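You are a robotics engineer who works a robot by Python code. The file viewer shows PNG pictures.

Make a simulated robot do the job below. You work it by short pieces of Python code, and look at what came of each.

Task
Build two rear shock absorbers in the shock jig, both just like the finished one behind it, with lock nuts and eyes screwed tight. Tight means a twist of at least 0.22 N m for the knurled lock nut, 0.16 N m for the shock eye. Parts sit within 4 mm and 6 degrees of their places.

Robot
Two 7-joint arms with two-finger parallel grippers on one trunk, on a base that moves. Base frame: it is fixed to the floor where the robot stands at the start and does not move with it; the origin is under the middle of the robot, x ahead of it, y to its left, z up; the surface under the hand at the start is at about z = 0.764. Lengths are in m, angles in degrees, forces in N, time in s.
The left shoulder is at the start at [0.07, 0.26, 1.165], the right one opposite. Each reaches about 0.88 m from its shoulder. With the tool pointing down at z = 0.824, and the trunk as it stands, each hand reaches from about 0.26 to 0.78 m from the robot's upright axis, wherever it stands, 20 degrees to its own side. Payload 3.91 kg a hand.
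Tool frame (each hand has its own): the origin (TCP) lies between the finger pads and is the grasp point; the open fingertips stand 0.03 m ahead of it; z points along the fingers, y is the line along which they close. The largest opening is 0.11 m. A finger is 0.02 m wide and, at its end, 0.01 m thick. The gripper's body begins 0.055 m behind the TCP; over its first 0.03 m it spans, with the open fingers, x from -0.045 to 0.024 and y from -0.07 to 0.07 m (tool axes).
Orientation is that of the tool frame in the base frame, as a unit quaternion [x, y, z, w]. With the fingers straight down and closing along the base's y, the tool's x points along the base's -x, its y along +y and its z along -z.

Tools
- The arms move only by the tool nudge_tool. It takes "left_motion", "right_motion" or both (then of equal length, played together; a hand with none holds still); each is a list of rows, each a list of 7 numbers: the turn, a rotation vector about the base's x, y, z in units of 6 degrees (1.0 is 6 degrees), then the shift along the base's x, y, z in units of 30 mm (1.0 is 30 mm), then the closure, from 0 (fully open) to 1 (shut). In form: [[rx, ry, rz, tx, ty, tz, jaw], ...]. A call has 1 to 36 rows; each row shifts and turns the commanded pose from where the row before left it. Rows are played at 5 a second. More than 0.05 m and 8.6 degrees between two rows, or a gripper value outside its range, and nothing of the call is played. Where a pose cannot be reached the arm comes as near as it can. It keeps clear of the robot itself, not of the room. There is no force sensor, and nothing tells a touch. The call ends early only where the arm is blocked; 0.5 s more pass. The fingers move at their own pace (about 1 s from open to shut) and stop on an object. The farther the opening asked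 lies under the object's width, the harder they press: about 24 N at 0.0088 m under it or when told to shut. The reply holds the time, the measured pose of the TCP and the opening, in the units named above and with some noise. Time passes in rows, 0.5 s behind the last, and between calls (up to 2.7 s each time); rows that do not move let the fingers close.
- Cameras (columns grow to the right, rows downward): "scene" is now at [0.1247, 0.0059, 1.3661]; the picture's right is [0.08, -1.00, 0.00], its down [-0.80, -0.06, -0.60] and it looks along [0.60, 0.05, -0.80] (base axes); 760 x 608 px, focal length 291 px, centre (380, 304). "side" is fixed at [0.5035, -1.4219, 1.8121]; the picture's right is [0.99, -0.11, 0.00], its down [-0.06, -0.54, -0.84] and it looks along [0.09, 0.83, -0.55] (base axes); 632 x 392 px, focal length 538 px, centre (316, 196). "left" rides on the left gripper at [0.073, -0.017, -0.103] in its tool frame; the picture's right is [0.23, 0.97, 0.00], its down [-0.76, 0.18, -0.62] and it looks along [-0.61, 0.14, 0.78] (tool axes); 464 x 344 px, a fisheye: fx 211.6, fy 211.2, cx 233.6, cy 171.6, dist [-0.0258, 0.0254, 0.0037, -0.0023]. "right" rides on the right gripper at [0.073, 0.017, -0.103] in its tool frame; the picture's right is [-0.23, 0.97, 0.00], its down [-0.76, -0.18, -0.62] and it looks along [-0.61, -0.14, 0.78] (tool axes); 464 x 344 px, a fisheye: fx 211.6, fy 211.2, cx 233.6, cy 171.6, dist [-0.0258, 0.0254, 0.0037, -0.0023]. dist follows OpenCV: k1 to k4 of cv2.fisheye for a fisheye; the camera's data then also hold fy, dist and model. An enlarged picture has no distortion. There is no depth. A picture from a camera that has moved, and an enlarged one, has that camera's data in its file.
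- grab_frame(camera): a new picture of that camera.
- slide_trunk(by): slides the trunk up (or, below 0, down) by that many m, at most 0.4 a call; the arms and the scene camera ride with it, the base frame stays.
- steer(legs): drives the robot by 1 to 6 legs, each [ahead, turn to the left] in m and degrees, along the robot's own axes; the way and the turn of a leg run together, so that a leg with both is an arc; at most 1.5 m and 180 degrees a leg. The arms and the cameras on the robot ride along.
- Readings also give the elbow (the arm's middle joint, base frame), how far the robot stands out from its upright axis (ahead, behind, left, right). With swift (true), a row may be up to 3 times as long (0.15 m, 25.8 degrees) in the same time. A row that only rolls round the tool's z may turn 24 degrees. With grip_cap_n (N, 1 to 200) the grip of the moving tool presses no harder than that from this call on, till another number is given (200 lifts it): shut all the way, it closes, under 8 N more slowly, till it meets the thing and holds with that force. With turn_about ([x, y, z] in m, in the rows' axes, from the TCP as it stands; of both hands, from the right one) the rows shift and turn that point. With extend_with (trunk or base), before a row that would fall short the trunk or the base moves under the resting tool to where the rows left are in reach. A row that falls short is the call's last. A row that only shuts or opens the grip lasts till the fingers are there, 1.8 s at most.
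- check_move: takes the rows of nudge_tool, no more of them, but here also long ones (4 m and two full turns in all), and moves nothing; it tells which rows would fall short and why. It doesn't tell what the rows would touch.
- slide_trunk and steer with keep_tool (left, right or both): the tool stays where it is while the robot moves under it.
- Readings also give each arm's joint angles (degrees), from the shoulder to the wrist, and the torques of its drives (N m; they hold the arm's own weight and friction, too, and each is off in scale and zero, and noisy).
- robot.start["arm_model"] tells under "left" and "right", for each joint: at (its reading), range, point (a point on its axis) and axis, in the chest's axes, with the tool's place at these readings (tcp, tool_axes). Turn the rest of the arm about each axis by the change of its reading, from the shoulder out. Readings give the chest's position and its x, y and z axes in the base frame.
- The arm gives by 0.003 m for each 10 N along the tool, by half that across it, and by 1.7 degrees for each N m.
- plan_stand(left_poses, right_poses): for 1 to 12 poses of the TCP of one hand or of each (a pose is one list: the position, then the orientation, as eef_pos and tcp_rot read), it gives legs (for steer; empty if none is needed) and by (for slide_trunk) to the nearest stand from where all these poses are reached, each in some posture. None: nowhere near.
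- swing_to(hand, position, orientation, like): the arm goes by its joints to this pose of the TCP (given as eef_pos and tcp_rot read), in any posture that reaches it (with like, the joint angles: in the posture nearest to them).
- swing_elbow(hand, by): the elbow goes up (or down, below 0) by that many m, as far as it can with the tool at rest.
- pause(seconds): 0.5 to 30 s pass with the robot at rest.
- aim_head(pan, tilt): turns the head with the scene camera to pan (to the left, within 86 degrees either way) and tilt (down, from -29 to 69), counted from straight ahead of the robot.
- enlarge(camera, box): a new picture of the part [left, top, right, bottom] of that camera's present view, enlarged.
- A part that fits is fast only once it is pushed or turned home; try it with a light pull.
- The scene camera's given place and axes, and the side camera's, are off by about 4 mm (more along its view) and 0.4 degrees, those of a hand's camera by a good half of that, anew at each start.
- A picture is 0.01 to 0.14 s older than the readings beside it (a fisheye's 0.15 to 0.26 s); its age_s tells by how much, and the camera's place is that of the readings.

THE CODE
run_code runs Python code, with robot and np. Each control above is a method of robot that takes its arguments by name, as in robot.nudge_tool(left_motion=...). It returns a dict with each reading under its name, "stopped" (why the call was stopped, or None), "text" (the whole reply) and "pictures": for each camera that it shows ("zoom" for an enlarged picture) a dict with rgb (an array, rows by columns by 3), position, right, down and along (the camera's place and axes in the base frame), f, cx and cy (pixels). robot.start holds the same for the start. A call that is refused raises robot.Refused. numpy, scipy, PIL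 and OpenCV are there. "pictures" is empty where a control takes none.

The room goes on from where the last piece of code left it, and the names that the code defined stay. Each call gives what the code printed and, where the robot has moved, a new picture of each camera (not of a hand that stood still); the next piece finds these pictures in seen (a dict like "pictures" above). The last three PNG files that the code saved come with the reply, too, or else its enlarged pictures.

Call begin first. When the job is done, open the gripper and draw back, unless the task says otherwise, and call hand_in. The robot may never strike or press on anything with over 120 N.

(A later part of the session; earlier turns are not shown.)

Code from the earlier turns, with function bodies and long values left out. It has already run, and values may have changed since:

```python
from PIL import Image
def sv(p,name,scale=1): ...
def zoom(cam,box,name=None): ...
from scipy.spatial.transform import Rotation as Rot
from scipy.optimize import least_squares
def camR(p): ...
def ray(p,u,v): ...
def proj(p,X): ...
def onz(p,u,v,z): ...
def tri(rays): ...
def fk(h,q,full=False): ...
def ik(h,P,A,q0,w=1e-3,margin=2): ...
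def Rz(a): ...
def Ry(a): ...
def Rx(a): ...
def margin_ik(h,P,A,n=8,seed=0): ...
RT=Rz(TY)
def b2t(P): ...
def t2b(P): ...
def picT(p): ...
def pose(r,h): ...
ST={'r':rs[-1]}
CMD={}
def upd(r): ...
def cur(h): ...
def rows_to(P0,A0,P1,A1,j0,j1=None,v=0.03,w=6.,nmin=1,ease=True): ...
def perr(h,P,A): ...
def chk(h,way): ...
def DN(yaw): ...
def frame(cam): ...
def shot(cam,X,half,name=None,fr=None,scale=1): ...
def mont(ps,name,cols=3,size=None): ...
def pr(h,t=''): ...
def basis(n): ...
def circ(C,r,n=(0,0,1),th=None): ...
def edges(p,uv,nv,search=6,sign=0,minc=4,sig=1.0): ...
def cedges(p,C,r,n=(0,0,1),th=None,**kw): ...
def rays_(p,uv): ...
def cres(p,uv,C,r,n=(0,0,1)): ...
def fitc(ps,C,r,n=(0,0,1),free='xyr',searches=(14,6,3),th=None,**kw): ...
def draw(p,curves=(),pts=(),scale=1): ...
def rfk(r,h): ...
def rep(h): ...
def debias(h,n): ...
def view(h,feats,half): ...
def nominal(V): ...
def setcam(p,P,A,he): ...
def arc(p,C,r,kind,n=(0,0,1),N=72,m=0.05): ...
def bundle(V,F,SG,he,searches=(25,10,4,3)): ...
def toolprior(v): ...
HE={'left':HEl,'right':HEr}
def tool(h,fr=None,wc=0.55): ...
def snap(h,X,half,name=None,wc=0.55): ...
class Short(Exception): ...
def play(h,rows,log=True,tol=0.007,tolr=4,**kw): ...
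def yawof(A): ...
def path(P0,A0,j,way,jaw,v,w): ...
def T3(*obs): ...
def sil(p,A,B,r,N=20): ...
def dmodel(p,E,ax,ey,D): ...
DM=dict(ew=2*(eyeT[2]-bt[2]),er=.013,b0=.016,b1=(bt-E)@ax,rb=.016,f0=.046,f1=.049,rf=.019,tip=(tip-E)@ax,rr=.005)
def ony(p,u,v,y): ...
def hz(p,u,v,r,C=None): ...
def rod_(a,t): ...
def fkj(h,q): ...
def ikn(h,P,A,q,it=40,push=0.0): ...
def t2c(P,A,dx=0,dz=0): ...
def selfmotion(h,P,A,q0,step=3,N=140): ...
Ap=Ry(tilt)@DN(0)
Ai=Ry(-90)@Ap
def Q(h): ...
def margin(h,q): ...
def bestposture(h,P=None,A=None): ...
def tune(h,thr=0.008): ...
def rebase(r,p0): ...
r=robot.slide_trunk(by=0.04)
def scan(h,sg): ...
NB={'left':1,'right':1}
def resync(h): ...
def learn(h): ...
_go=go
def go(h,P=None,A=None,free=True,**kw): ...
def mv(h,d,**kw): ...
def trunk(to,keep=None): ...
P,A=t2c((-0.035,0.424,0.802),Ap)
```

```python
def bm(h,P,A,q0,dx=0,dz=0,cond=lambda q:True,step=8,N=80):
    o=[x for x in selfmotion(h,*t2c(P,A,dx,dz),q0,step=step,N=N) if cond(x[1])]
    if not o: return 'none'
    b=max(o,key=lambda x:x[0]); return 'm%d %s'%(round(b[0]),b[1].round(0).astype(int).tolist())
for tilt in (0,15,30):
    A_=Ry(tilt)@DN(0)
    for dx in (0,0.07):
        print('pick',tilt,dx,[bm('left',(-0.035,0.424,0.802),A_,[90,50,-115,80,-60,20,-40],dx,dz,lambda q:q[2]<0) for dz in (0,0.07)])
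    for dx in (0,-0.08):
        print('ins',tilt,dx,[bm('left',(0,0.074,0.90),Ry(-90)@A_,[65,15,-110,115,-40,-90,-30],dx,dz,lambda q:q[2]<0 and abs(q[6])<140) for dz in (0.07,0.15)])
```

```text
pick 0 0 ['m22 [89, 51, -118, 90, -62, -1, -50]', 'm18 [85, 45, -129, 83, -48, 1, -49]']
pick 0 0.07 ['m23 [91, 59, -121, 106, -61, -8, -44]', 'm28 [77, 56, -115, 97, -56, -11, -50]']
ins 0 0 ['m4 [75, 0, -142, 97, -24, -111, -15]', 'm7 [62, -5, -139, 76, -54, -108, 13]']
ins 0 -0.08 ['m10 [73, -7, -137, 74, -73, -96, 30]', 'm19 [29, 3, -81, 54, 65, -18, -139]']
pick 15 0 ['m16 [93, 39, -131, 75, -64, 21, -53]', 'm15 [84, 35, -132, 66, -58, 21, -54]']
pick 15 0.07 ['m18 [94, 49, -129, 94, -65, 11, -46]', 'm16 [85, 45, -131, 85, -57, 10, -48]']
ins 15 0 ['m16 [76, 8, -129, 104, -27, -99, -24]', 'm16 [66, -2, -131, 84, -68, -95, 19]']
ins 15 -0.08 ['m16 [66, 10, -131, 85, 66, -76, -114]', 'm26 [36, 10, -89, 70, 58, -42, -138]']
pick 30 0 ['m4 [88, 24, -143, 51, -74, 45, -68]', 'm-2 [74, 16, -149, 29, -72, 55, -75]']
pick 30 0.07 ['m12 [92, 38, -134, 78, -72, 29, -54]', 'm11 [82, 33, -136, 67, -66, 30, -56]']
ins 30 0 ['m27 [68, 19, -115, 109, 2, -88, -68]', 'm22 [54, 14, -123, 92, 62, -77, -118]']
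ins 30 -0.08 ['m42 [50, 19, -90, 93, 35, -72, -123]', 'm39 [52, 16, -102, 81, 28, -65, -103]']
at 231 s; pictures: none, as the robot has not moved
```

```python
Ap=Ry(20)@DN(0); Ai=Ry(-90)@Ap
trunk(1.30,'both')
go('left',(0.0,0.074,1.0),DN(0))
def swing(h,P,A,like):
    r=upd(robot.swing_to(hand=h,position=[float(x) for x in t2b(P)],orientation=[float(x) for x in Rot.from_matrix(RT@A).as_quat()],like=[float(x) for x in like]))
    CMD[h]=(np.array(P,float),A); NB[h]=6
    if r['stopped']: print('STOPPED',r['stopped']); resync(h)
    rep(h); return r
for z in (0.97,0.87):
  o=selfmotion('left',*t2c((0,0.074,z),Ai),[70,12,-125,104,-30,-95,-30],step=8,N=50)
  for m,q,el in o:
    if m>8 and q[2]<0: print(z,round(m),q.round(0),el.round(3))
q0=Q('left'); q1=ikn('left',*t2c((0,0.074,0.97),Ai),[75,12,-122,112,-30,-100,-30])[0]; print(q1)
r=ST['r']
for s in np.linspace(0,1,7):
    p,a,_,_=fkj('left',q0+s*(q1-q0)); print(b2t(np.array(r['chest position'])+np.array(r['chest axes']).T@p).round(3),a[:,2].round(2))
```

```text
chest [-0.5486  0.0037  1.2988] None [-0.0693  0.2508  1.0564] [-0.1182 -0.2474  1.0389]
left cmd [   0.   74. 1000.] read-cmd [ 1.7 -1.2  3.4] fk-cmd [ 0.5 -1.8  1.9] deg [ 0.11 -0.02  0.09] w 0.0548 q [103.7, 4.7, -122.3, 87.1, -59.6, 15.2, -6.6]
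0.97 17 [  71.   17. -110.  111.  -36.  -98.  -34.] [ 0.417  0.341 -0.131]
0.97 17 [  69.   17. -107.  111.  -43.  -98.  -31.] [ 0.413  0.341 -0.14 ]
0.97 17 [  67.   17. -103.  110.  -49.  -98.  -28.] [ 0.409  0.341 -0.15 ]
0.97 16 [  65.   17. -100.  110.  -55.  -99.  -25.] [ 0.405  0.34  -0.16 ]
0.97 15 [  63.   17.  -96.  109.  -61. -100.  -22.] [ 0.4    0.338 -0.171]
0.97 14 [  61.   16.  -93.  109.  -68. -101.  -20.] [ 0.394  0.336 -0.182]
0.97 10 [  59.   16.  -89.  108.  -74. -102.  -17.] [ 0.388  0.333 -0.193]
0.87 15 [  72.    5. -132.   95.  -34.  -92.  -14.] [ 0.424  0.267 -0.137]
0.87 16 [  71.    4. -131.   95.  -40.  -92.   -9.] [ 0.423  0.265 -0.14 ]
0.87 18 [  71.    4. -129.   94.  -46.  -92.   -4.] [ 0.421  0.262 -0.143]
0.87 19 [  70.    4. -128.   93.  -52.  -92.    0.] [ 0.42   0.259 -0.147]
0.87 20 [  69.    3. -127.   92.  -58.  -92.    5.] [ 0.418  0.255 -0.151]
0.87 20 [  69.    2. -126.   91.  -64.  -92.   10.] [ 0.416  0.251 -0.154]
0.87 14 [  68.    2. -125.   90.  -70.  -92.   15.] [ 0.414  0.246 -0.158]
[  73.1162   16.3111 -114.18    111.6151  -28.5448  -97.1141  -38.0534]
[0.    0.072 1.002] [-0.  0. -1.]
[0.016 0.056 0.967] [ 0.21 -0.08 -0.98]
[0.026 0.039 0.946] [ 0.4  -0.16 -0.9 ]
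[0.03  0.028 0.94 ] [ 0.59 -0.21 -0.78]
[0.028 0.029 0.944] [ 0.74 -0.21 -0.64]
[0.018 0.044 0.956] [ 0.87 -0.13 -0.48]
[-0.     0.074  0.97 ] [ 0.94  0.02 -0.34]
at 236 s; pictures: scene, left, side
```

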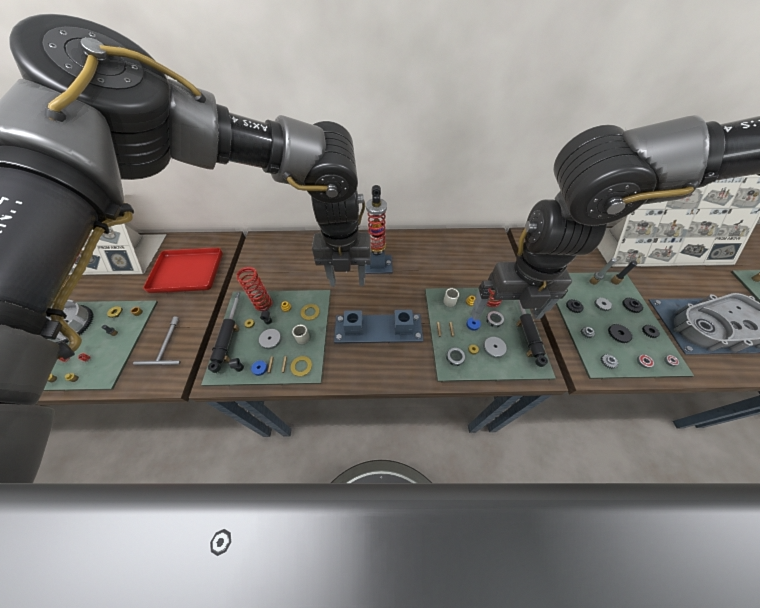

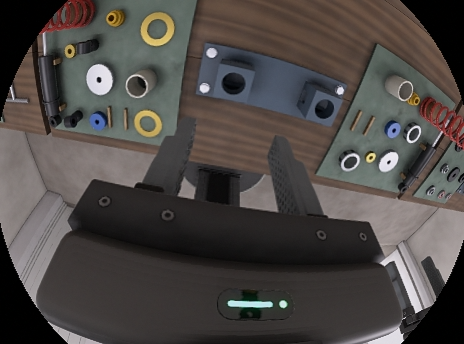

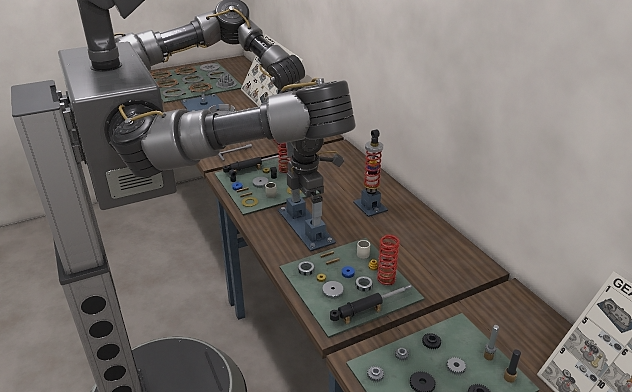

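```python
def c2t(p,a):
    r=ST['r']; C=np.array(r['chest axes']).T; return b2t(np.array(r['chest position'])+C@p),RT.T@C@a
def jway(h,P,A,like,n=6):
    q0=ikn(h,*t2c(*CMD[h]),Q(h))[0]; q1=ikn(h,*t2c(P,A),like)[0]
    return [c2t(*fkj(h,q0+s*(q1-q0))[:2]) for s in np.linspace(0,1,n+1)[1:-1]]+[(np.array(P,float),A)]
way=jway('left',(0,0.074,0.99),Ai,[71,17,-110,111,-38,-98,-34])
print(chk('left',way+[((0,0.074,0.87),Ai)]))
swing('left',(0,0.074,0.99),Ai,[71,17,-110,111,-38,-98,-34])
print(chk('left',[((0,0.074,0.87),Ai)]))
```

```text
every row is in reach
left cmd [  0.  74. 990.] read-cmd [ 0.2 -1.2 -0.8] fk-cmd [ 1.3 -0.7  1. ] deg [ 0.2  -0.16 -0.03] w 0.0548 q [68.4, 18.6, -102.8, 113.4, -40.0, -98.5, -37.9]
every row is in reach
at 240 s; pictures: scene, left, side
```

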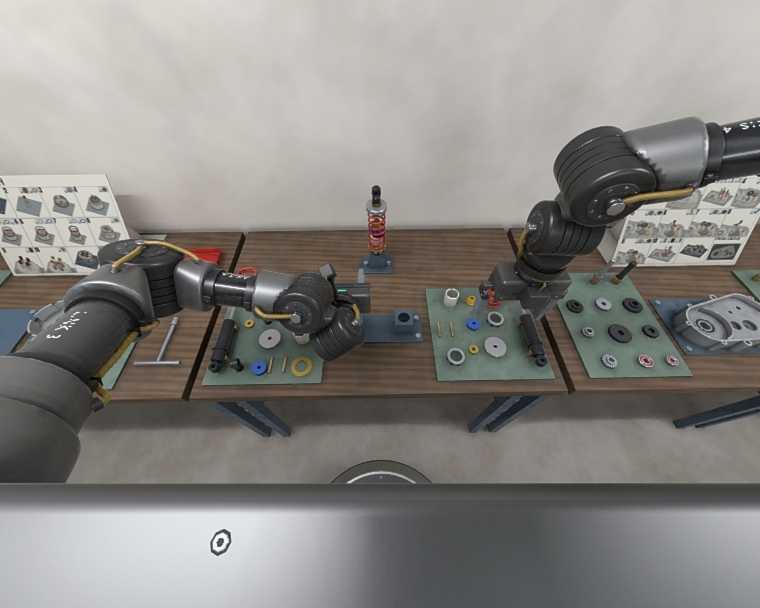

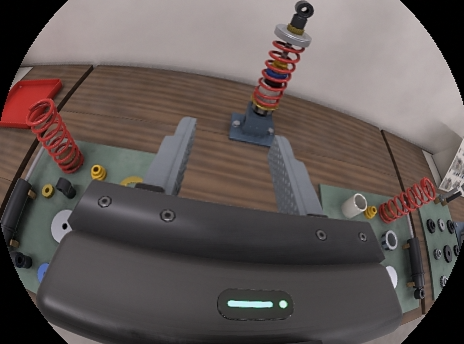

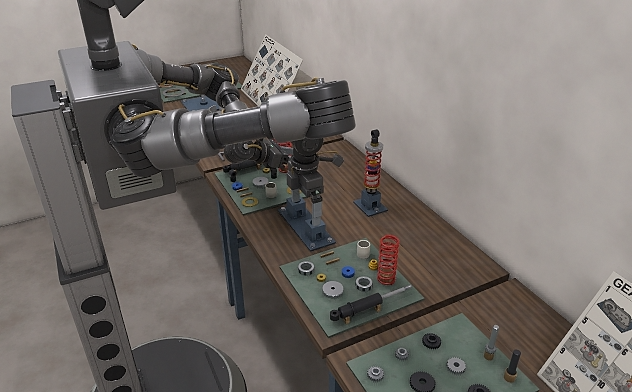

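```python
def TI(dirn,a,cam='top'):
    # fingers lean by a degrees towards heading dirn; camera on the upper or the lower side
    return Rz(dirn)@Ry(-a)@(DN(0) if cam=='top' else DN(180))
print(chk('right',[((-0.08,-0.2,1.03),DN(-90)),((-0.08,-0.15,1.0),TI(90,50,'low'))]))
go('right',(-0.08,-0.15,1.0),TI(90,50,'low'),via=[((-0.08,-0.2,1.03),DN(-90))])
g=snap('right',(-0.07,0.074,1.03),0.13)
Pl,Al=CMD['left']
def tl(pts,P=Pl,A=Al): return np.array(pts)@A.T+P
def seg(a,b,n=30): return np.linspace(a,b,n)
cur_=[tl(seg([0,0,.03],[0,0,-.19],45)),tl(seg([-.045,0.07,-.055],[.024,0.07,-.055])),tl(seg([-.045,0,-.055],[.024,0,-.055])),tl([HE['left'][0]]*3)]
Image.fromarray(draw(g,cur_,scale=2.5)).save('z1.png')
g2=snap('right',Pl+Al@[0,0.027,0.0],0.04,'z2.png')
```

```text
every row is in reach
right cmd [ -80. -150. 1000.] read-cmd [ 1.1 -1.5 -0.2] fk-cmd [-0.5  0.4 -0. ] deg [-0.05  0.12  0.17] w 0.1102 q [80.3, 49.4, -102.2, 110.5, -31.2, 14.3, 59.5]
at 246 s; pictures: scene, right, side, z1.png, z2.png
```

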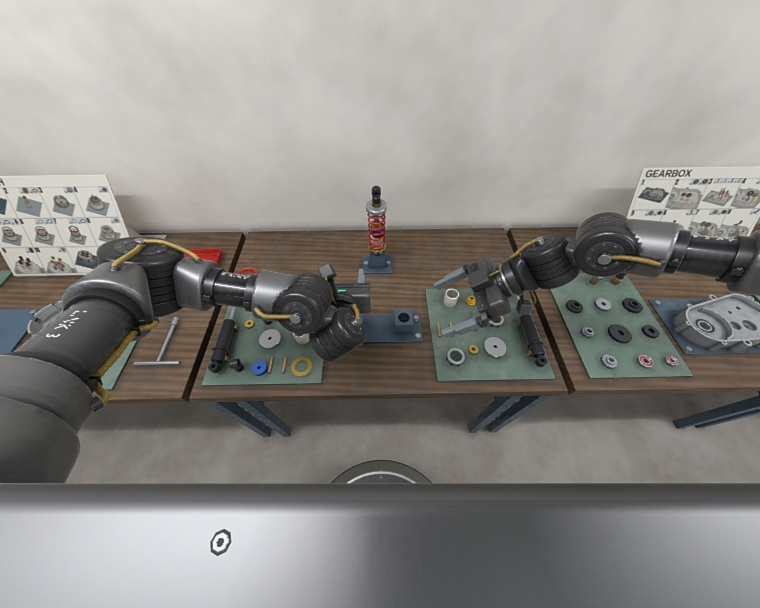

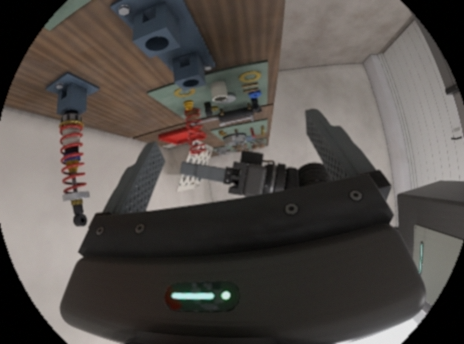

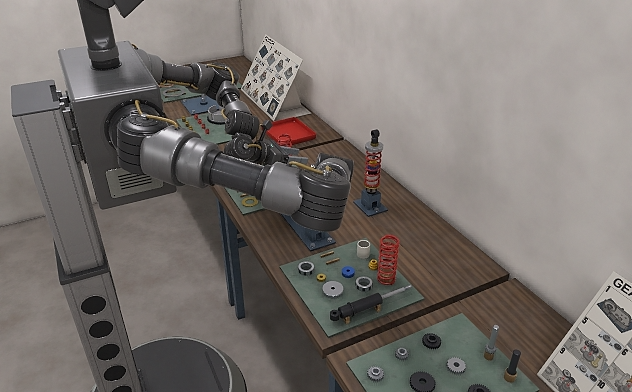

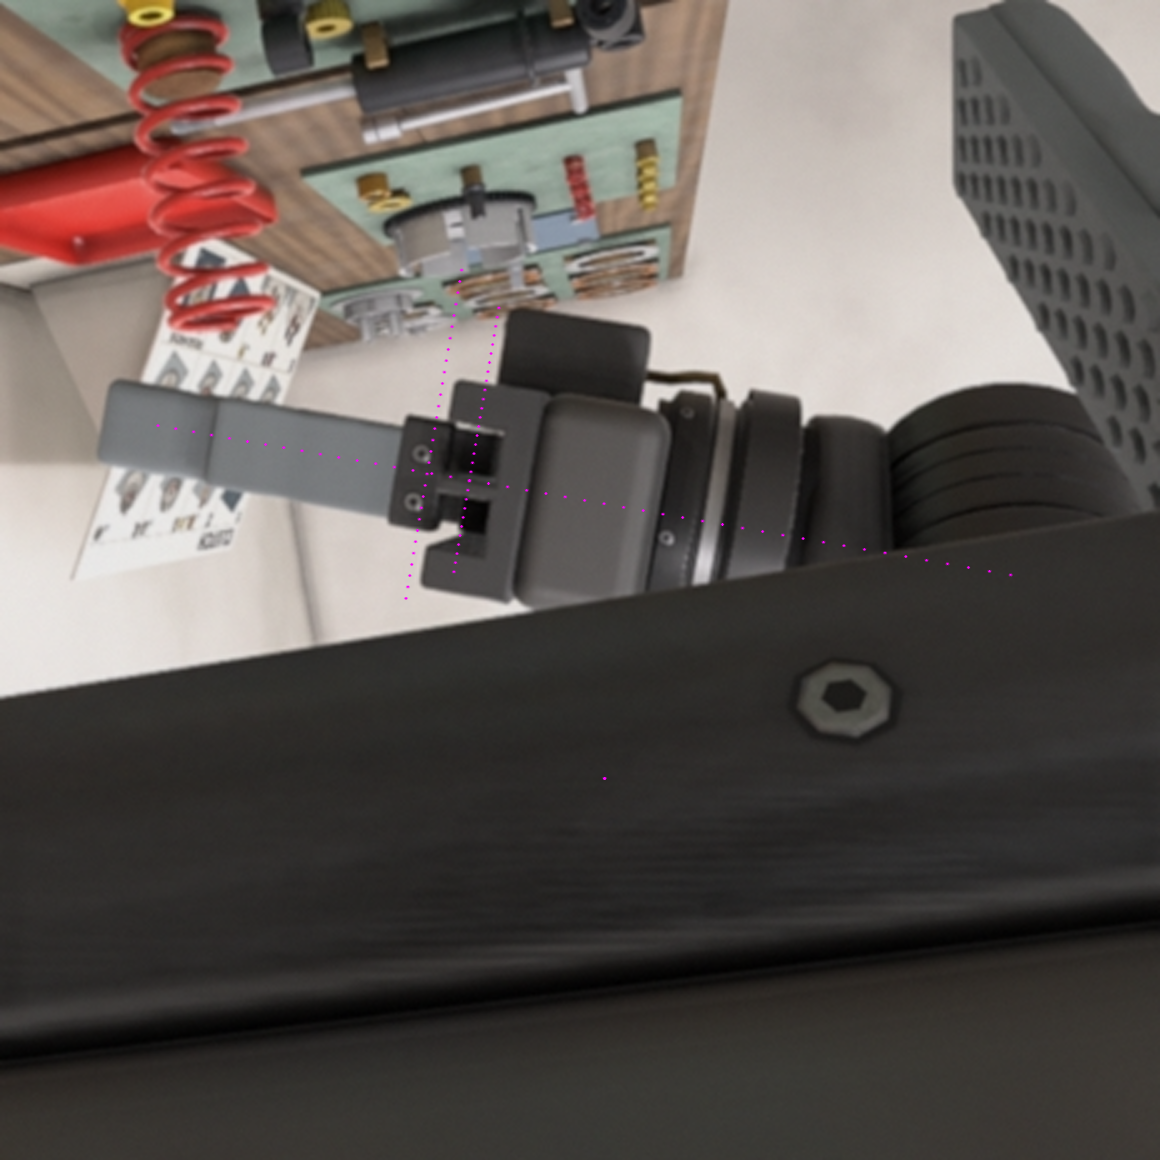

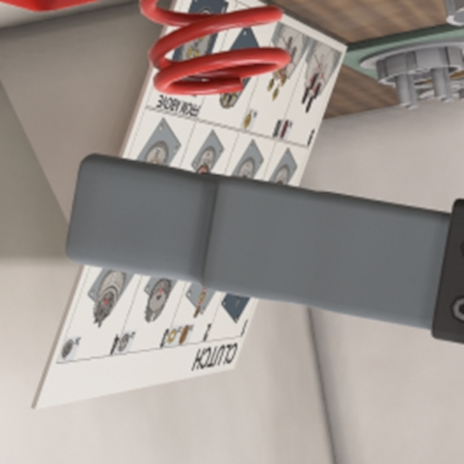

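```python
go('right',(-0.08,-0.15,1.09),None)
g=snap('right',Pl+Al@[0.05,0,-0.09],0.08)
def plane_pt(p,u,v,P,n):
    o,d=ray(p,u,v); return o+d*((P-o)@n)/(d@n)
cs=[tl(seg([0,0,.03],[0,0,-.19],45)),tl(circ(HE['left'][0],0.002,(0,1,0)))]
for a in (40,45,50):
    u=np.array([np.sin(np.radians(a)),0,-np.cos(np.radians(a))]); cs.append(tl(seg([0,0,.022],np.array([0,0,.022])+0.19*u,39)))
Image.fromarray(draw(g,cs,scale=2.5)).save('z1.png')
```

```text
right cmd [ -80. -150. 1090.] read-cmd [-0.7 -0.   0.6] fk-cmd [-1.1  1.1 -1.4] deg [-0.03  0.06  0.08] w 0.1102 q [91.3, 51.5, -100.0, 116.6, -35.7, 17.7, 69.9]
at 247 s; pictures: scene, right, side, z1.png
```

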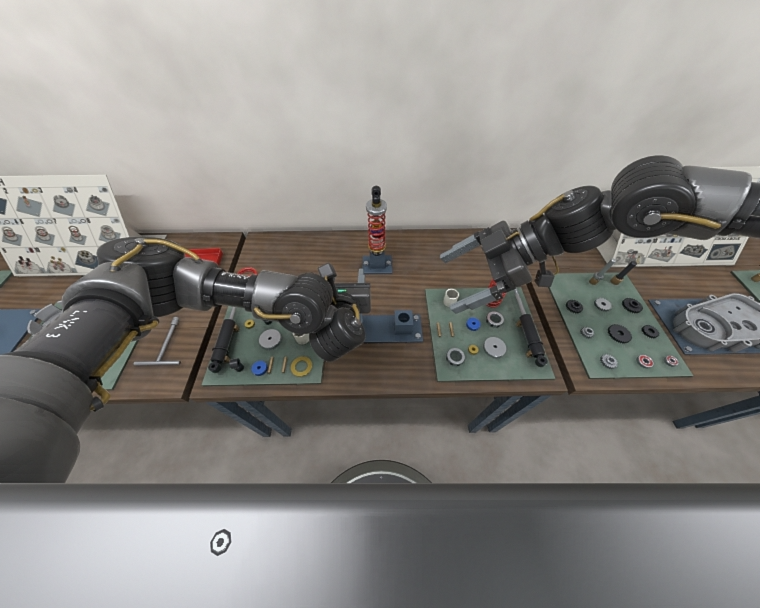

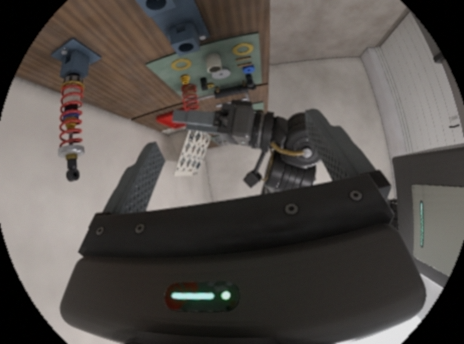

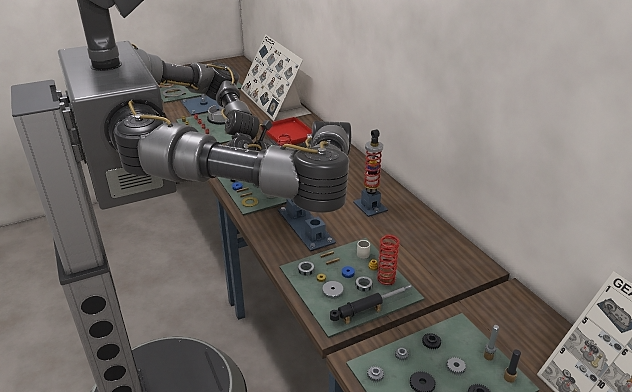

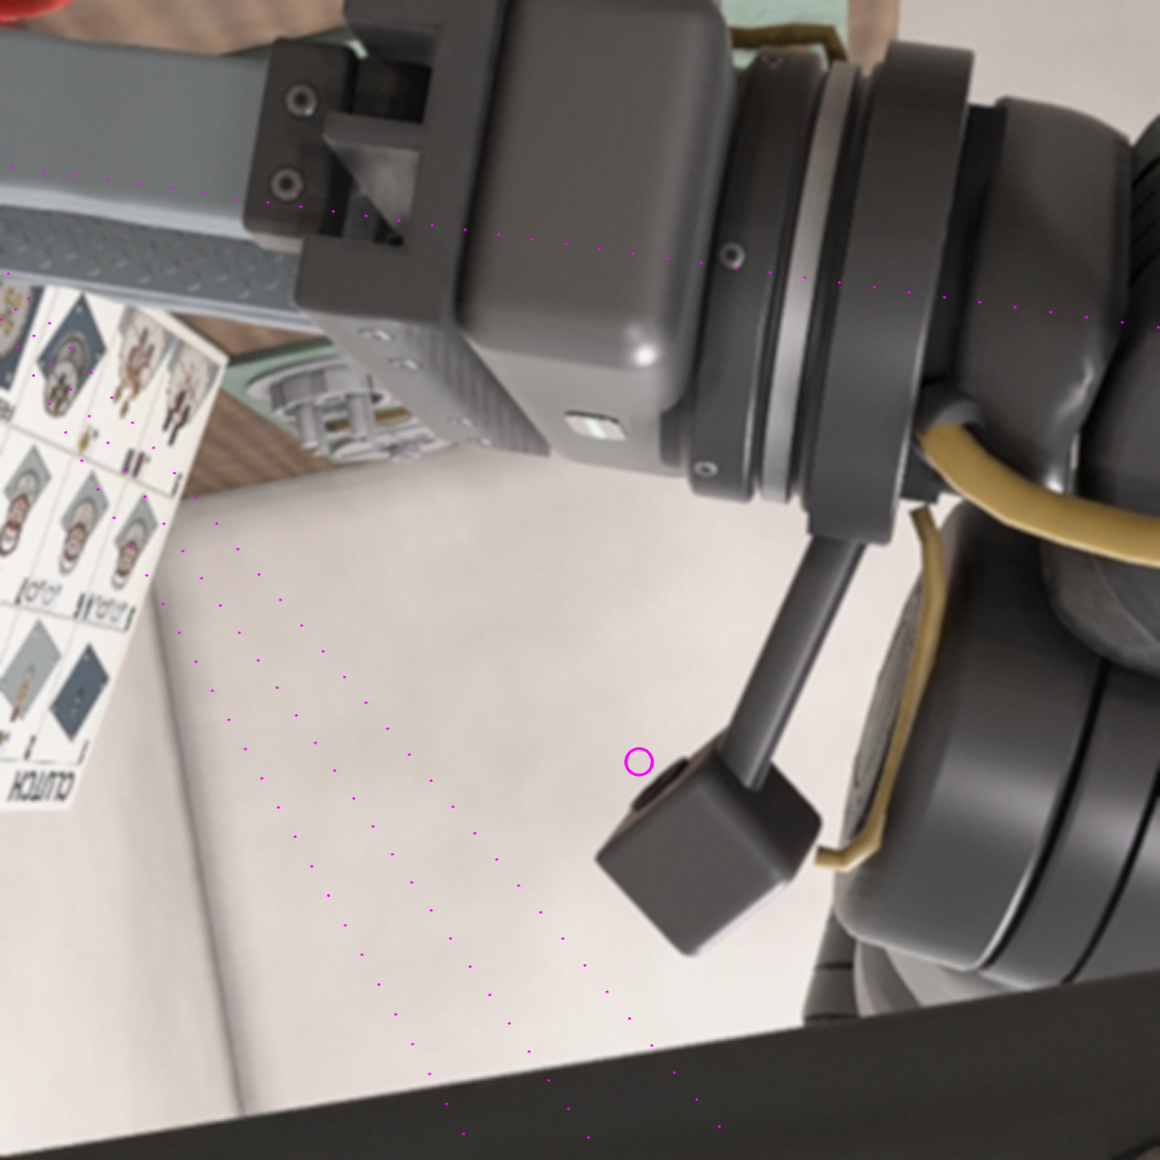

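```python
way=jway('left',(0,0.10,1.02),DN(0),[103,8,-120,90,-60,15,-6]); print(chk('left',way))
go('left',*way[-1],via=way[:-1])
go('left',(-0.03,0.35,1.0),DN(0))
trunk(1.21,'both')
G=np.array([-0.037,0.4243,0.7925]); Apk=Rz(0.5)@Ap; Pg=G-0.013*Apk[:,2]
print(chk('left',[(Pg+[0,0,0.16],DN(0)),(Pg+[0,0,0.07],Apk),(Pg,Apk)]))
go('left',Pg+[0,0,0.14],DN(0)); go('left',Pg+[0,0,0.06],Apk)
DM.update(er=.0123,ew=.015,rb=.0155,rr=.0048,b1=.138,tip=.240,b0=.017)
E_L=np.array([-0.1225,0.4238,0.7925]); axL=Rz(0.5)@[1,0,0]
p1=snap('left',(-0.07,0.424,0.79),0.06); p2=snap('left',(0.02,0.424,0.79),0.04)
mont([draw(p,dmodel(p,E_L,axL,np.array([0,0,1.]),DM),scale=1.6) for p in (p1,p2)],'z1.png')
```

```text
every row is in reach
left cmd [   0.  100. 1020.] read-cmd [ 0.1 -1.3  0.5] fk-cmd [-0.8 -0.9 -0.3] deg [ 0.07 -0.25 -0.15] w 0.0548 q [99.2, 11.5, -109.7, 88.5, -72.4, 9.3, -12.3]
left cmd [ -30.  350. 1000.] read-cmd [ 0.   1.1 -0.9] fk-cmd [-0.2  1.2 -1. ] deg [-0.04 -0.23 -0.15] w 0.0548 q [103.3, 44.7, -120.4, 101.8, -67.5, 4.8, -33.7]
chest [-0.5499  0.0029  1.2106] None [-0.0309  0.3508  0.9998] [-0.0801 -0.1491  1.0901]
every row is in reach
left cmd [-32.6 424.3 944.7] read-cmd [ 1.1 -0.5  0.2] fk-cmd [ 0.3 -1.1  0.6] deg [0.06 0.34 0.2 ] w 0.0548 q [110.0, 51.6, -123.7, 97.9, -71.1, 9.9, -44.6]
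left cmd [-32.6 424.3 864.7] read-cmd [ 1.8  1.  -2.2] fk-cmd [ 0.1 -0.3 -0.5] deg [-0.14 -0.03  0.3 ] w 0.0548 q [96.3, 36.9, -129.4, 70.9, -74.7, 27.6, -57.9]
at 260 s; pictures: scene, left, side, z1.png
```

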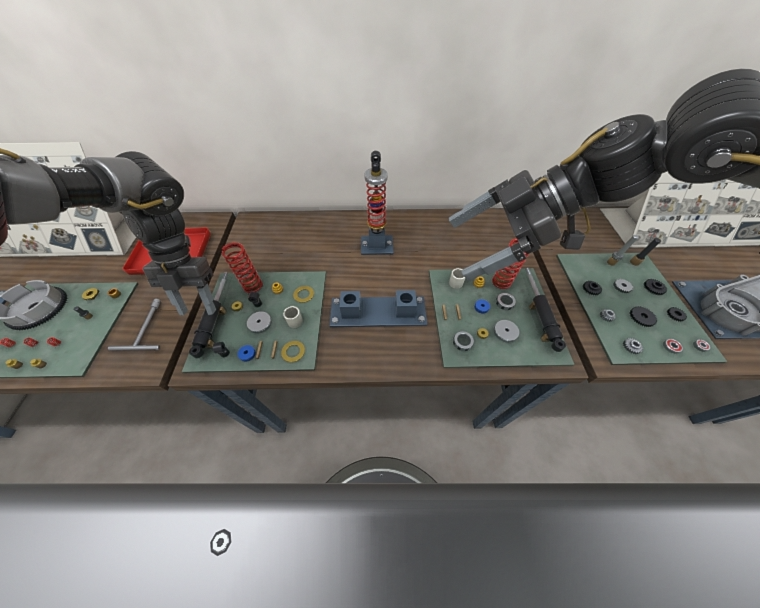

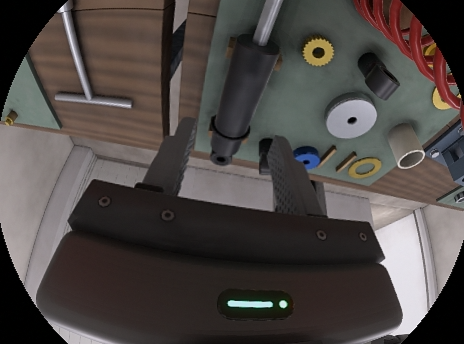

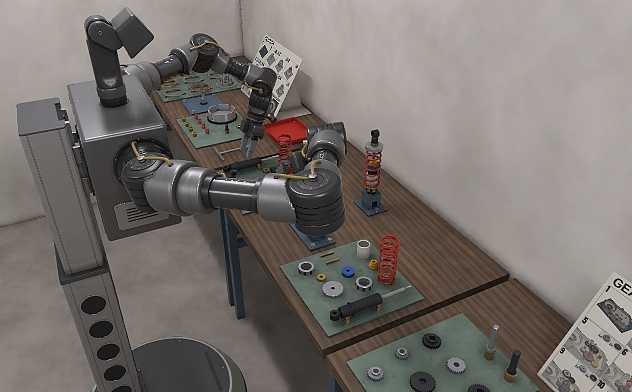

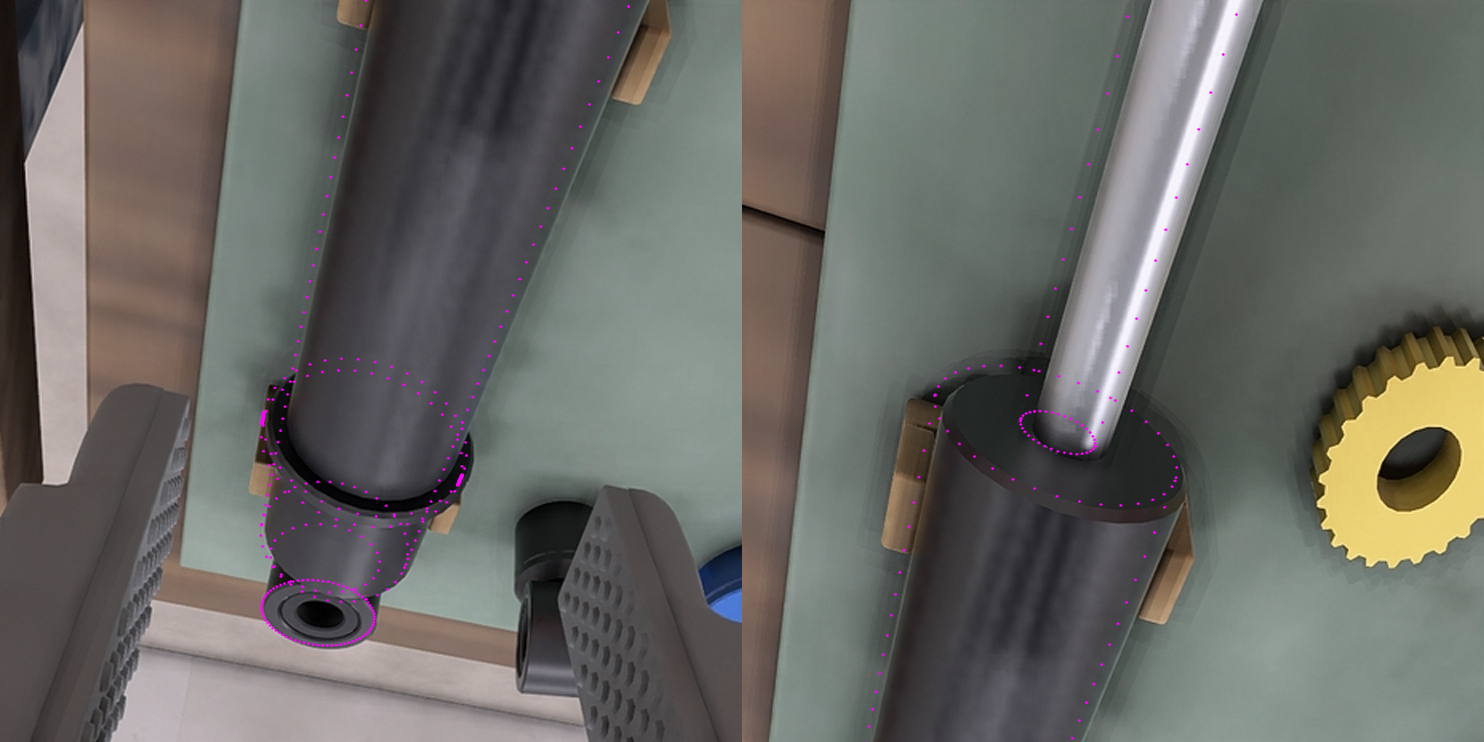

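```python
def sedges(p,A,B,r,N=30,**kw):
    out=[]
    for X,nv in sil(p,A,B,r,N):
        ok=((X-p['position'])@p['along'])>0.01; X=X[ok]
        if len(X)<2: continue
        uv=proj(p,X); t=uv[-1]-uv[0]; n=np.array([t[1],-t[0]]); n/=np.linalg.norm(n); o=proj(p,X[:1]+1e-4*nv)[0]-uv[0]; n*=np.sign(n@o)
        out.append(edges(p,uv,np.tile(n,(len(uv),1)),**kw)[0])
    return np.concatenate(out) if out else np.zeros((0,2))
def sres(p,uv,A,n,r):
    o,d=rays_(p,uv); m=np.cross(d,n); m/=np.linalg.norm(m,axis=1)[:,None]; return (abs(m@(A-o))-r)*1000
def fitrev(ps,E,ax,items,prior=(3,3,3,2),searches=(20,10,4,3),freer=0.0,verbose=True):
    # items: ('sil',s0,s1,r,sign) or ('circ',s,r,kind,sign); prior: sd across (2), along (mm), tilt (deg)
    ps=ps if isinstance(ps,list) else [ps]; a,b,n=basis(ax); x=np.zeros(5+len(items)); E=np.array(E,float)
    def un(x): 
        m=n+np.radians(x[3])*a+np.radians(x[4])*b; return E+(x[0]*a+x[1]*b+x[2]*n)/1000,m/np.linalg.norm(m)
    sd=np.r_[prior[0],prior[1],prior[2],prior[3],prior[3],np.ones(len(items))*max(freer,1e-3)]
    for s in searches:
        C,m=un(x); obs=[]
        for p in ps:
            for k,it in enumerate(items):
                if it[0]=='sil': e=sedges(p,C+m*it[1],C+m*it[2],it[3]+x[5+k]/1000,search=s,sign=it[4])
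                else:
                    c=C+m*it[1]; r=it[2]+x[5+k]/1000; th=arc(p,c,r,it[3],m); e=cedges(p,c,r,m,th=th,search=s,sign=it[4]) if len(th)>2 else []
                if len(e)>2: obs.append((p,k,e))
        def f(x):
            C,m=un(x); out=[]
            for p,k,e in obs:
                it=items[k]; r=(sres(p,e,C,m,it[3]+x[5+k]/1000) if it[0]=='sil' else cres(p,e,C+m*it[1],it[2]+x[5+k]/1000,m))/(0.12 if s<5 else 0.5)
                out.append(np.sign(r)*np.sqrt(np.log1p(r*r))*0.5)
            return np.r_[np.concatenate(out),x/sd]
        R=least_squares(f,x,diff_step=None,x_scale=np.minimum(sd,1)); x=R.x
    C,m=un(x); res=R.fun[:-len(x)]
    if verbose: print('fit',(C*1000).round(2),'axis',m.round(4),'dr',x[5:].round(2),'n',len(res),'inl',round(np.mean(abs(res)<0.55),2))
    return C,m,obs
def drawfit(p,C,m,items,obs=(),scale=1):
    cs=[]
    for it in items:
        if it[0]=='sil': cs+=[x[0] for x in sil(p,C+m*it[1],C+m*it[2],it[3],30)]
        else: cs.append(circ(C+m*it[1],it[2],m))
    return draw(p,cs,[e for q,k,e in obs if q is p],scale)
GREEN=(-1,2,-1)
IT=[('sil',-0.03,0.03,.0157,1),('sil',0.058,0.11,.0049,GREEN),('circ',0.053,.0157,'far',1)]
C,m,obs=fitrev([p1,p2],G+[0,-.0015,0],axL,IT,prior=(3,1,3,1),freer=0.3)
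mont([drawfit(p,C,m,IT,obs,1.5) for p in (p1,p2)],'z1.png')
```

```text
fit [-38.28 423.13 791.89] axis [ 0.9999  0.0015 -0.0109] dr [-0.04 -0.   -0.56] n 100 inl 0.91
at 260 s; pictures: z1.png
```

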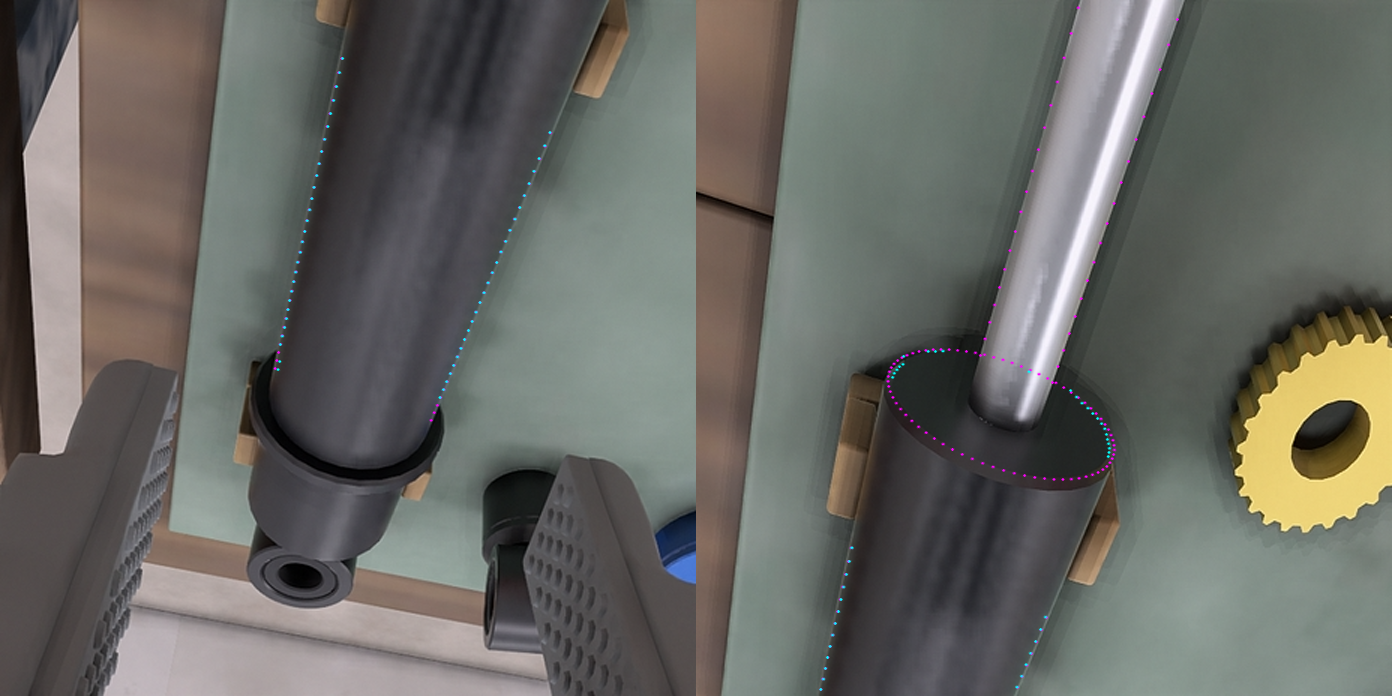

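```python
G=np.array([-0.037,0.4231,0.792]); Apk=Rz(0.2)@Ap; Pg=G-0.013*Apk[:,2]
go('left',Pg,Apk,v=0.015)
def grip(h,j,n=1,**kw):
    r=play(h,[[0]*6+[j]]*n,log=False,**kw); print(h,'width',r[h+'_grip_width']); return r
pa=snap('left',G+[0.02,0,0],0.06)
grip('left',0.65); grip('left',1.0,2); rep('left')
pb=snap('left',G+[0.02,0,0],0.06)
mont([pa,pb],'z1.png')
```

```text
left cmd [-32.6 423.1 804.2] read-cmd [ 0.7  0.6 -1.1] fk-cmd [-1.  -0.  -0.3] deg [-0.   -0.08  0.1 ] w 0.0548 q [89.0, 34.4, -130.3, 65.2, -69.1, 26.6, -58.7]
left width 0.0388
left width 0.0311
left cmd [-32.4 423.3 803.9] read-cmd [ 0.1  0.1 -0.4] fk-cmd [-0.7 -1.1  1. ] deg [-0.09  0.07  0.09] w 0.0311 q [89.1, 34.4, -130.2, 65.3, -69.2, 26.6, -58.7]
at 264 s; pictures: scene, left, side, z1.png
```

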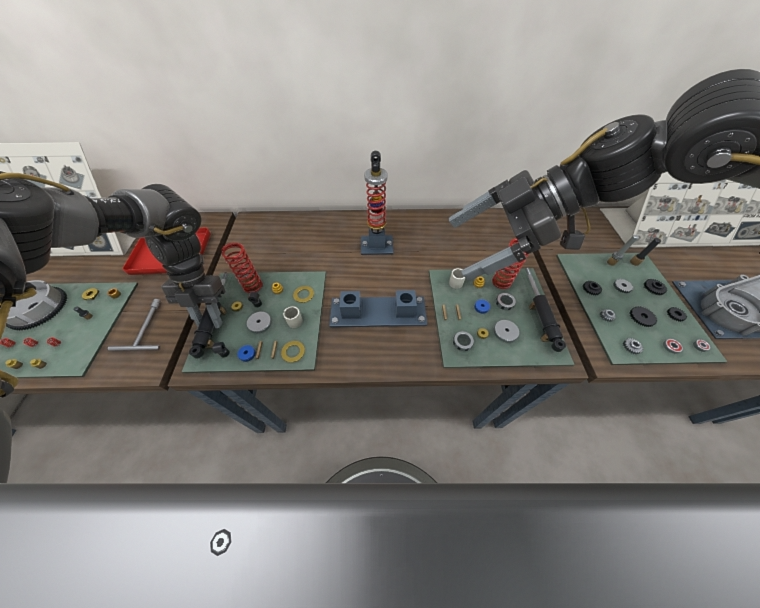

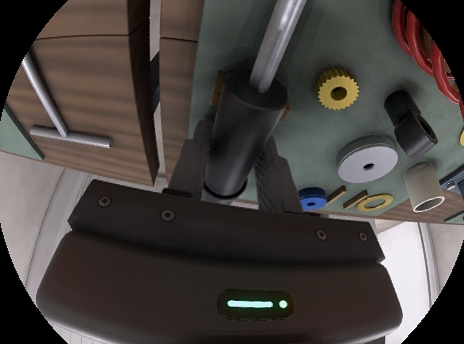

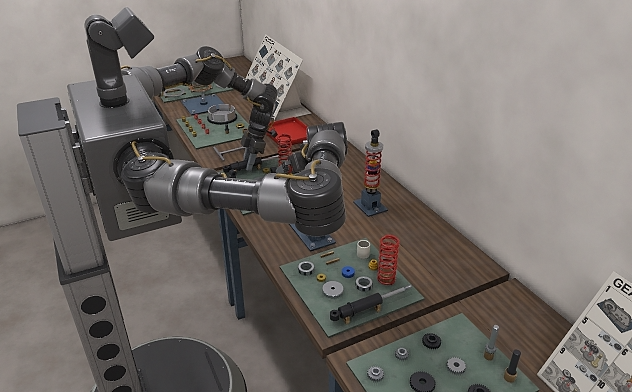

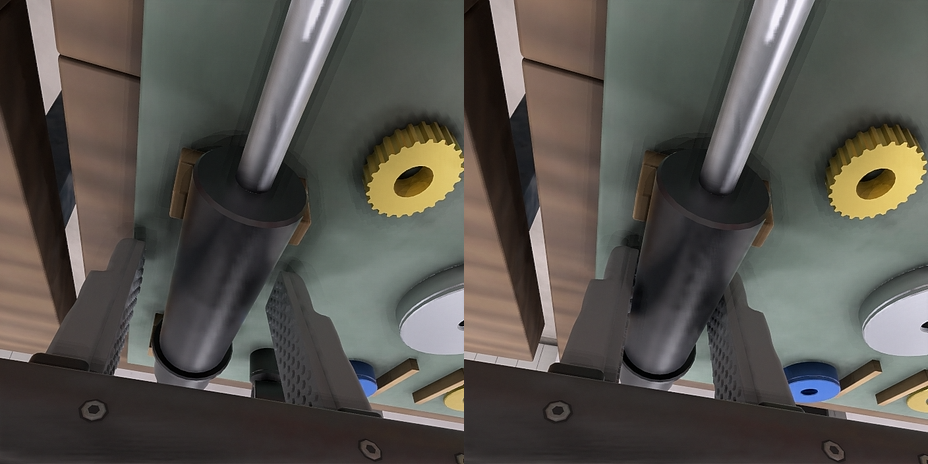

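```python
go('left',Pg+[0,0,0.04],v=0.012)
pc=snap('left',G+[0.02,0,0.04],0.06)
go('left',Pg+[-0.01,0,0.18],DN(0),via=[(Pg+[0,0,0.08],None)],v=0.025,w=4)
go('left',(-0.03,0.33,1.02),DN(0),v=0.025)
trunk(1.30,'both')
go('left',(0.0,0.10,1.03),DN(0),v=0.025)
way=jway('left',(0,0.074,1.0),Ai,[71,17,-110,111,-38,-98,-34]); print(chk('left',way+[((0,0.074,0.87),Ai)])); print([w[0].round(3) for w in way])
P,A=CMD['left']; pd=snap('left',P+A@(Apk.T@(G+[0.02,0,0]-Pg)),0.06)
mont([pb,pc,pd],'z1.png')
```

```text
left cmd [-32.6 423.1 844.2] read-cmd [ 1.3 -0.4  0.4] fk-cmd [ 0.1 -0.8 -0.8] deg [-0.02 -0.05 -0.04] w 0.0311 q [93.6, 36.3, -129.0, 69.7, -73.0, 26.4, -58.0]
left cmd [-42.6 423.1 984.2] read-cmd [-1.1  0.7  0.1] fk-cmd [-0.6  1.2  1. ] deg [-0.2   0.15  0.2 ] w 0.0311 q [115.3, 53.5, -122.3, 102.1, -75.7, 12.2, -43.0]
left cmd [ -30.  330. 1020.] read-cmd [ 0.6 -0.1 -0.9] fk-cmd [-0.5  2.8  0.2] deg [ 0.29  0.3  -0.13] w 0.0311 q [118.7, 41.7, -121.9, 105.7, -73.3, 17.1, -28.7]
chest [-0.5473  0.0055  1.2971] None [-0.0293  0.3297  1.0191] [-0.0791 -0.1478  1.0892]
left cmd [   0.  100. 1030.] read-cmd [-0.7 -1.2  0.9] fk-cmd [-1.  -0.   2.3] deg [-0.04 -0.23 -0.15] w 0.0311 q [103.4, 11.0, -114.5, 90.8, -67.8, 12.5, -9.6]
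every row is in reach
[array([0.016, 0.078, 0.995]), array([0.026, 0.055, 0.974]), array([0.03 , 0.039, 0.968]), array([0.027, 0.035, 0.974]), array([0.018, 0.046, 0.986]), array([0.   , 0.074, 1.   ])]
at 275 s; pictures: scene, left, side, z1.png
```

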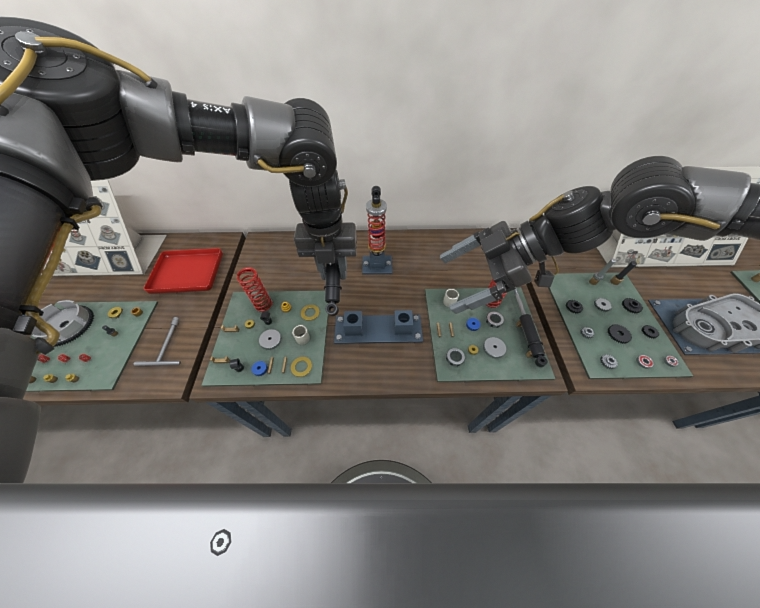

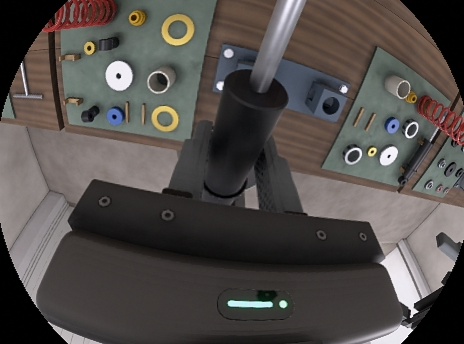

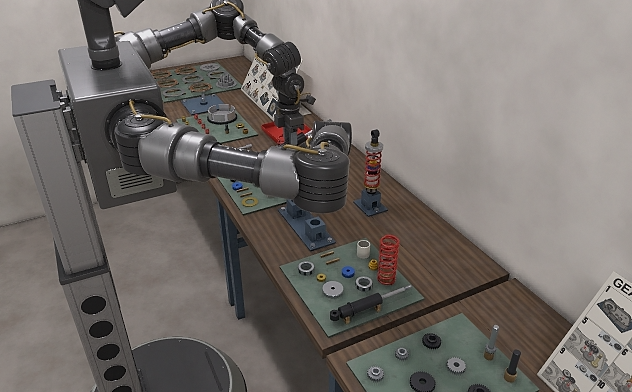

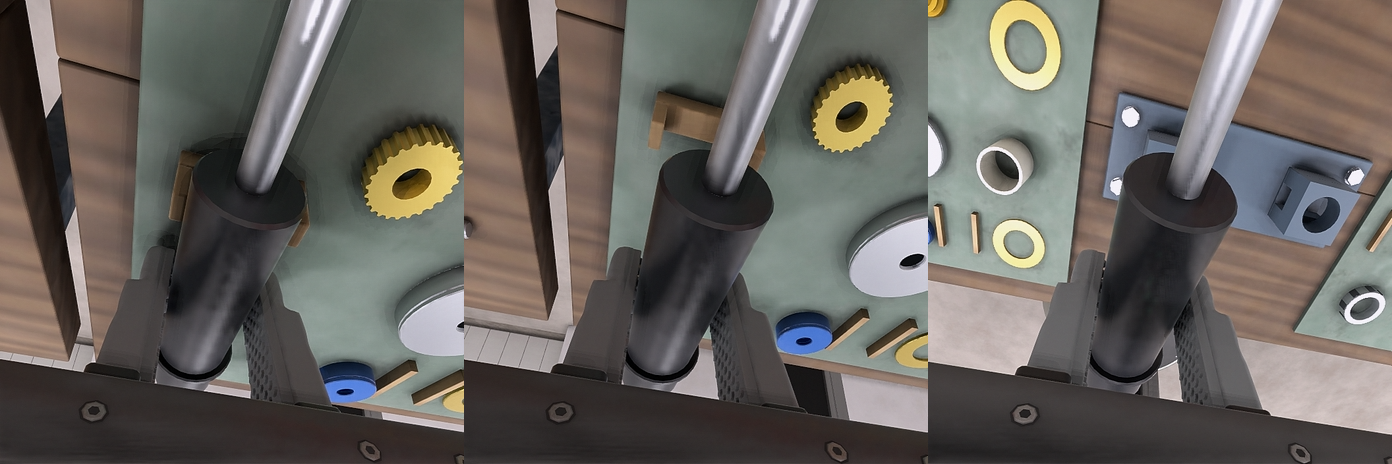

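```python
go('left',*way[-1],via=way[:-1],v=0.02,w=4)
SOCK={'left':np.array([0.0017,0.0736,0.821]),'right':np.array([0.0025,-0.066,0.821])}
Ai5=Rz(0.5)@Ai
go('left',SOCK['left']+[0,0,0.112]-0.013*Ai5[:,2],Ai5,v=0.02)
OBS={'right':((0.0,-0.09,0.89),TI(90,40,'low')),'left':((0.0,0.098,0.89),TI(-90,40,'low'))}
print(chk('right',[OBS['right']]))
go('right',*OBS['right'])
o1=snap('right',SOCK['left']+[0,0,0.02],0.045); o2=snap('right',SOCK['left']+[0,0,0.11],0.12)
mont([o1,o2],'z1.png',size=800)
```

```text
left cmd [  -0.   74. 1000.] read-cmd [-1.   0.6  2.3] fk-cmd [-2.6  1.5  1.5] deg [-0.05  0.04 -0.23] w 0.0311 q [53.2, 17.1, -76.4, 113.3, -74.6, -103.1, -28.7]
left cmd [-10.5  73.5 937.4] read-cmd [-1.   1.2  1.9] fk-cmd [-1.   1.7  1.6] deg [-0.04  0.14 -0.31] w 0.0311 q [67.7, 14.1, -111.1, 107.6, -47.0, -99.1, -22.2]
every row is in reach
right cmd [  0. -90. 890.] read-cmd [-0.8 -0.8  0.8] fk-cmd [-0.2 -0.7  1.2] deg [ 0.18 -0.14 -0.22] w 0.1102 q [75.5, 28.2, -106.9, 83.4, -32.3, 13.6, 55.2]
at 288 s; pictures: scene, right, left, side, z1.png
```

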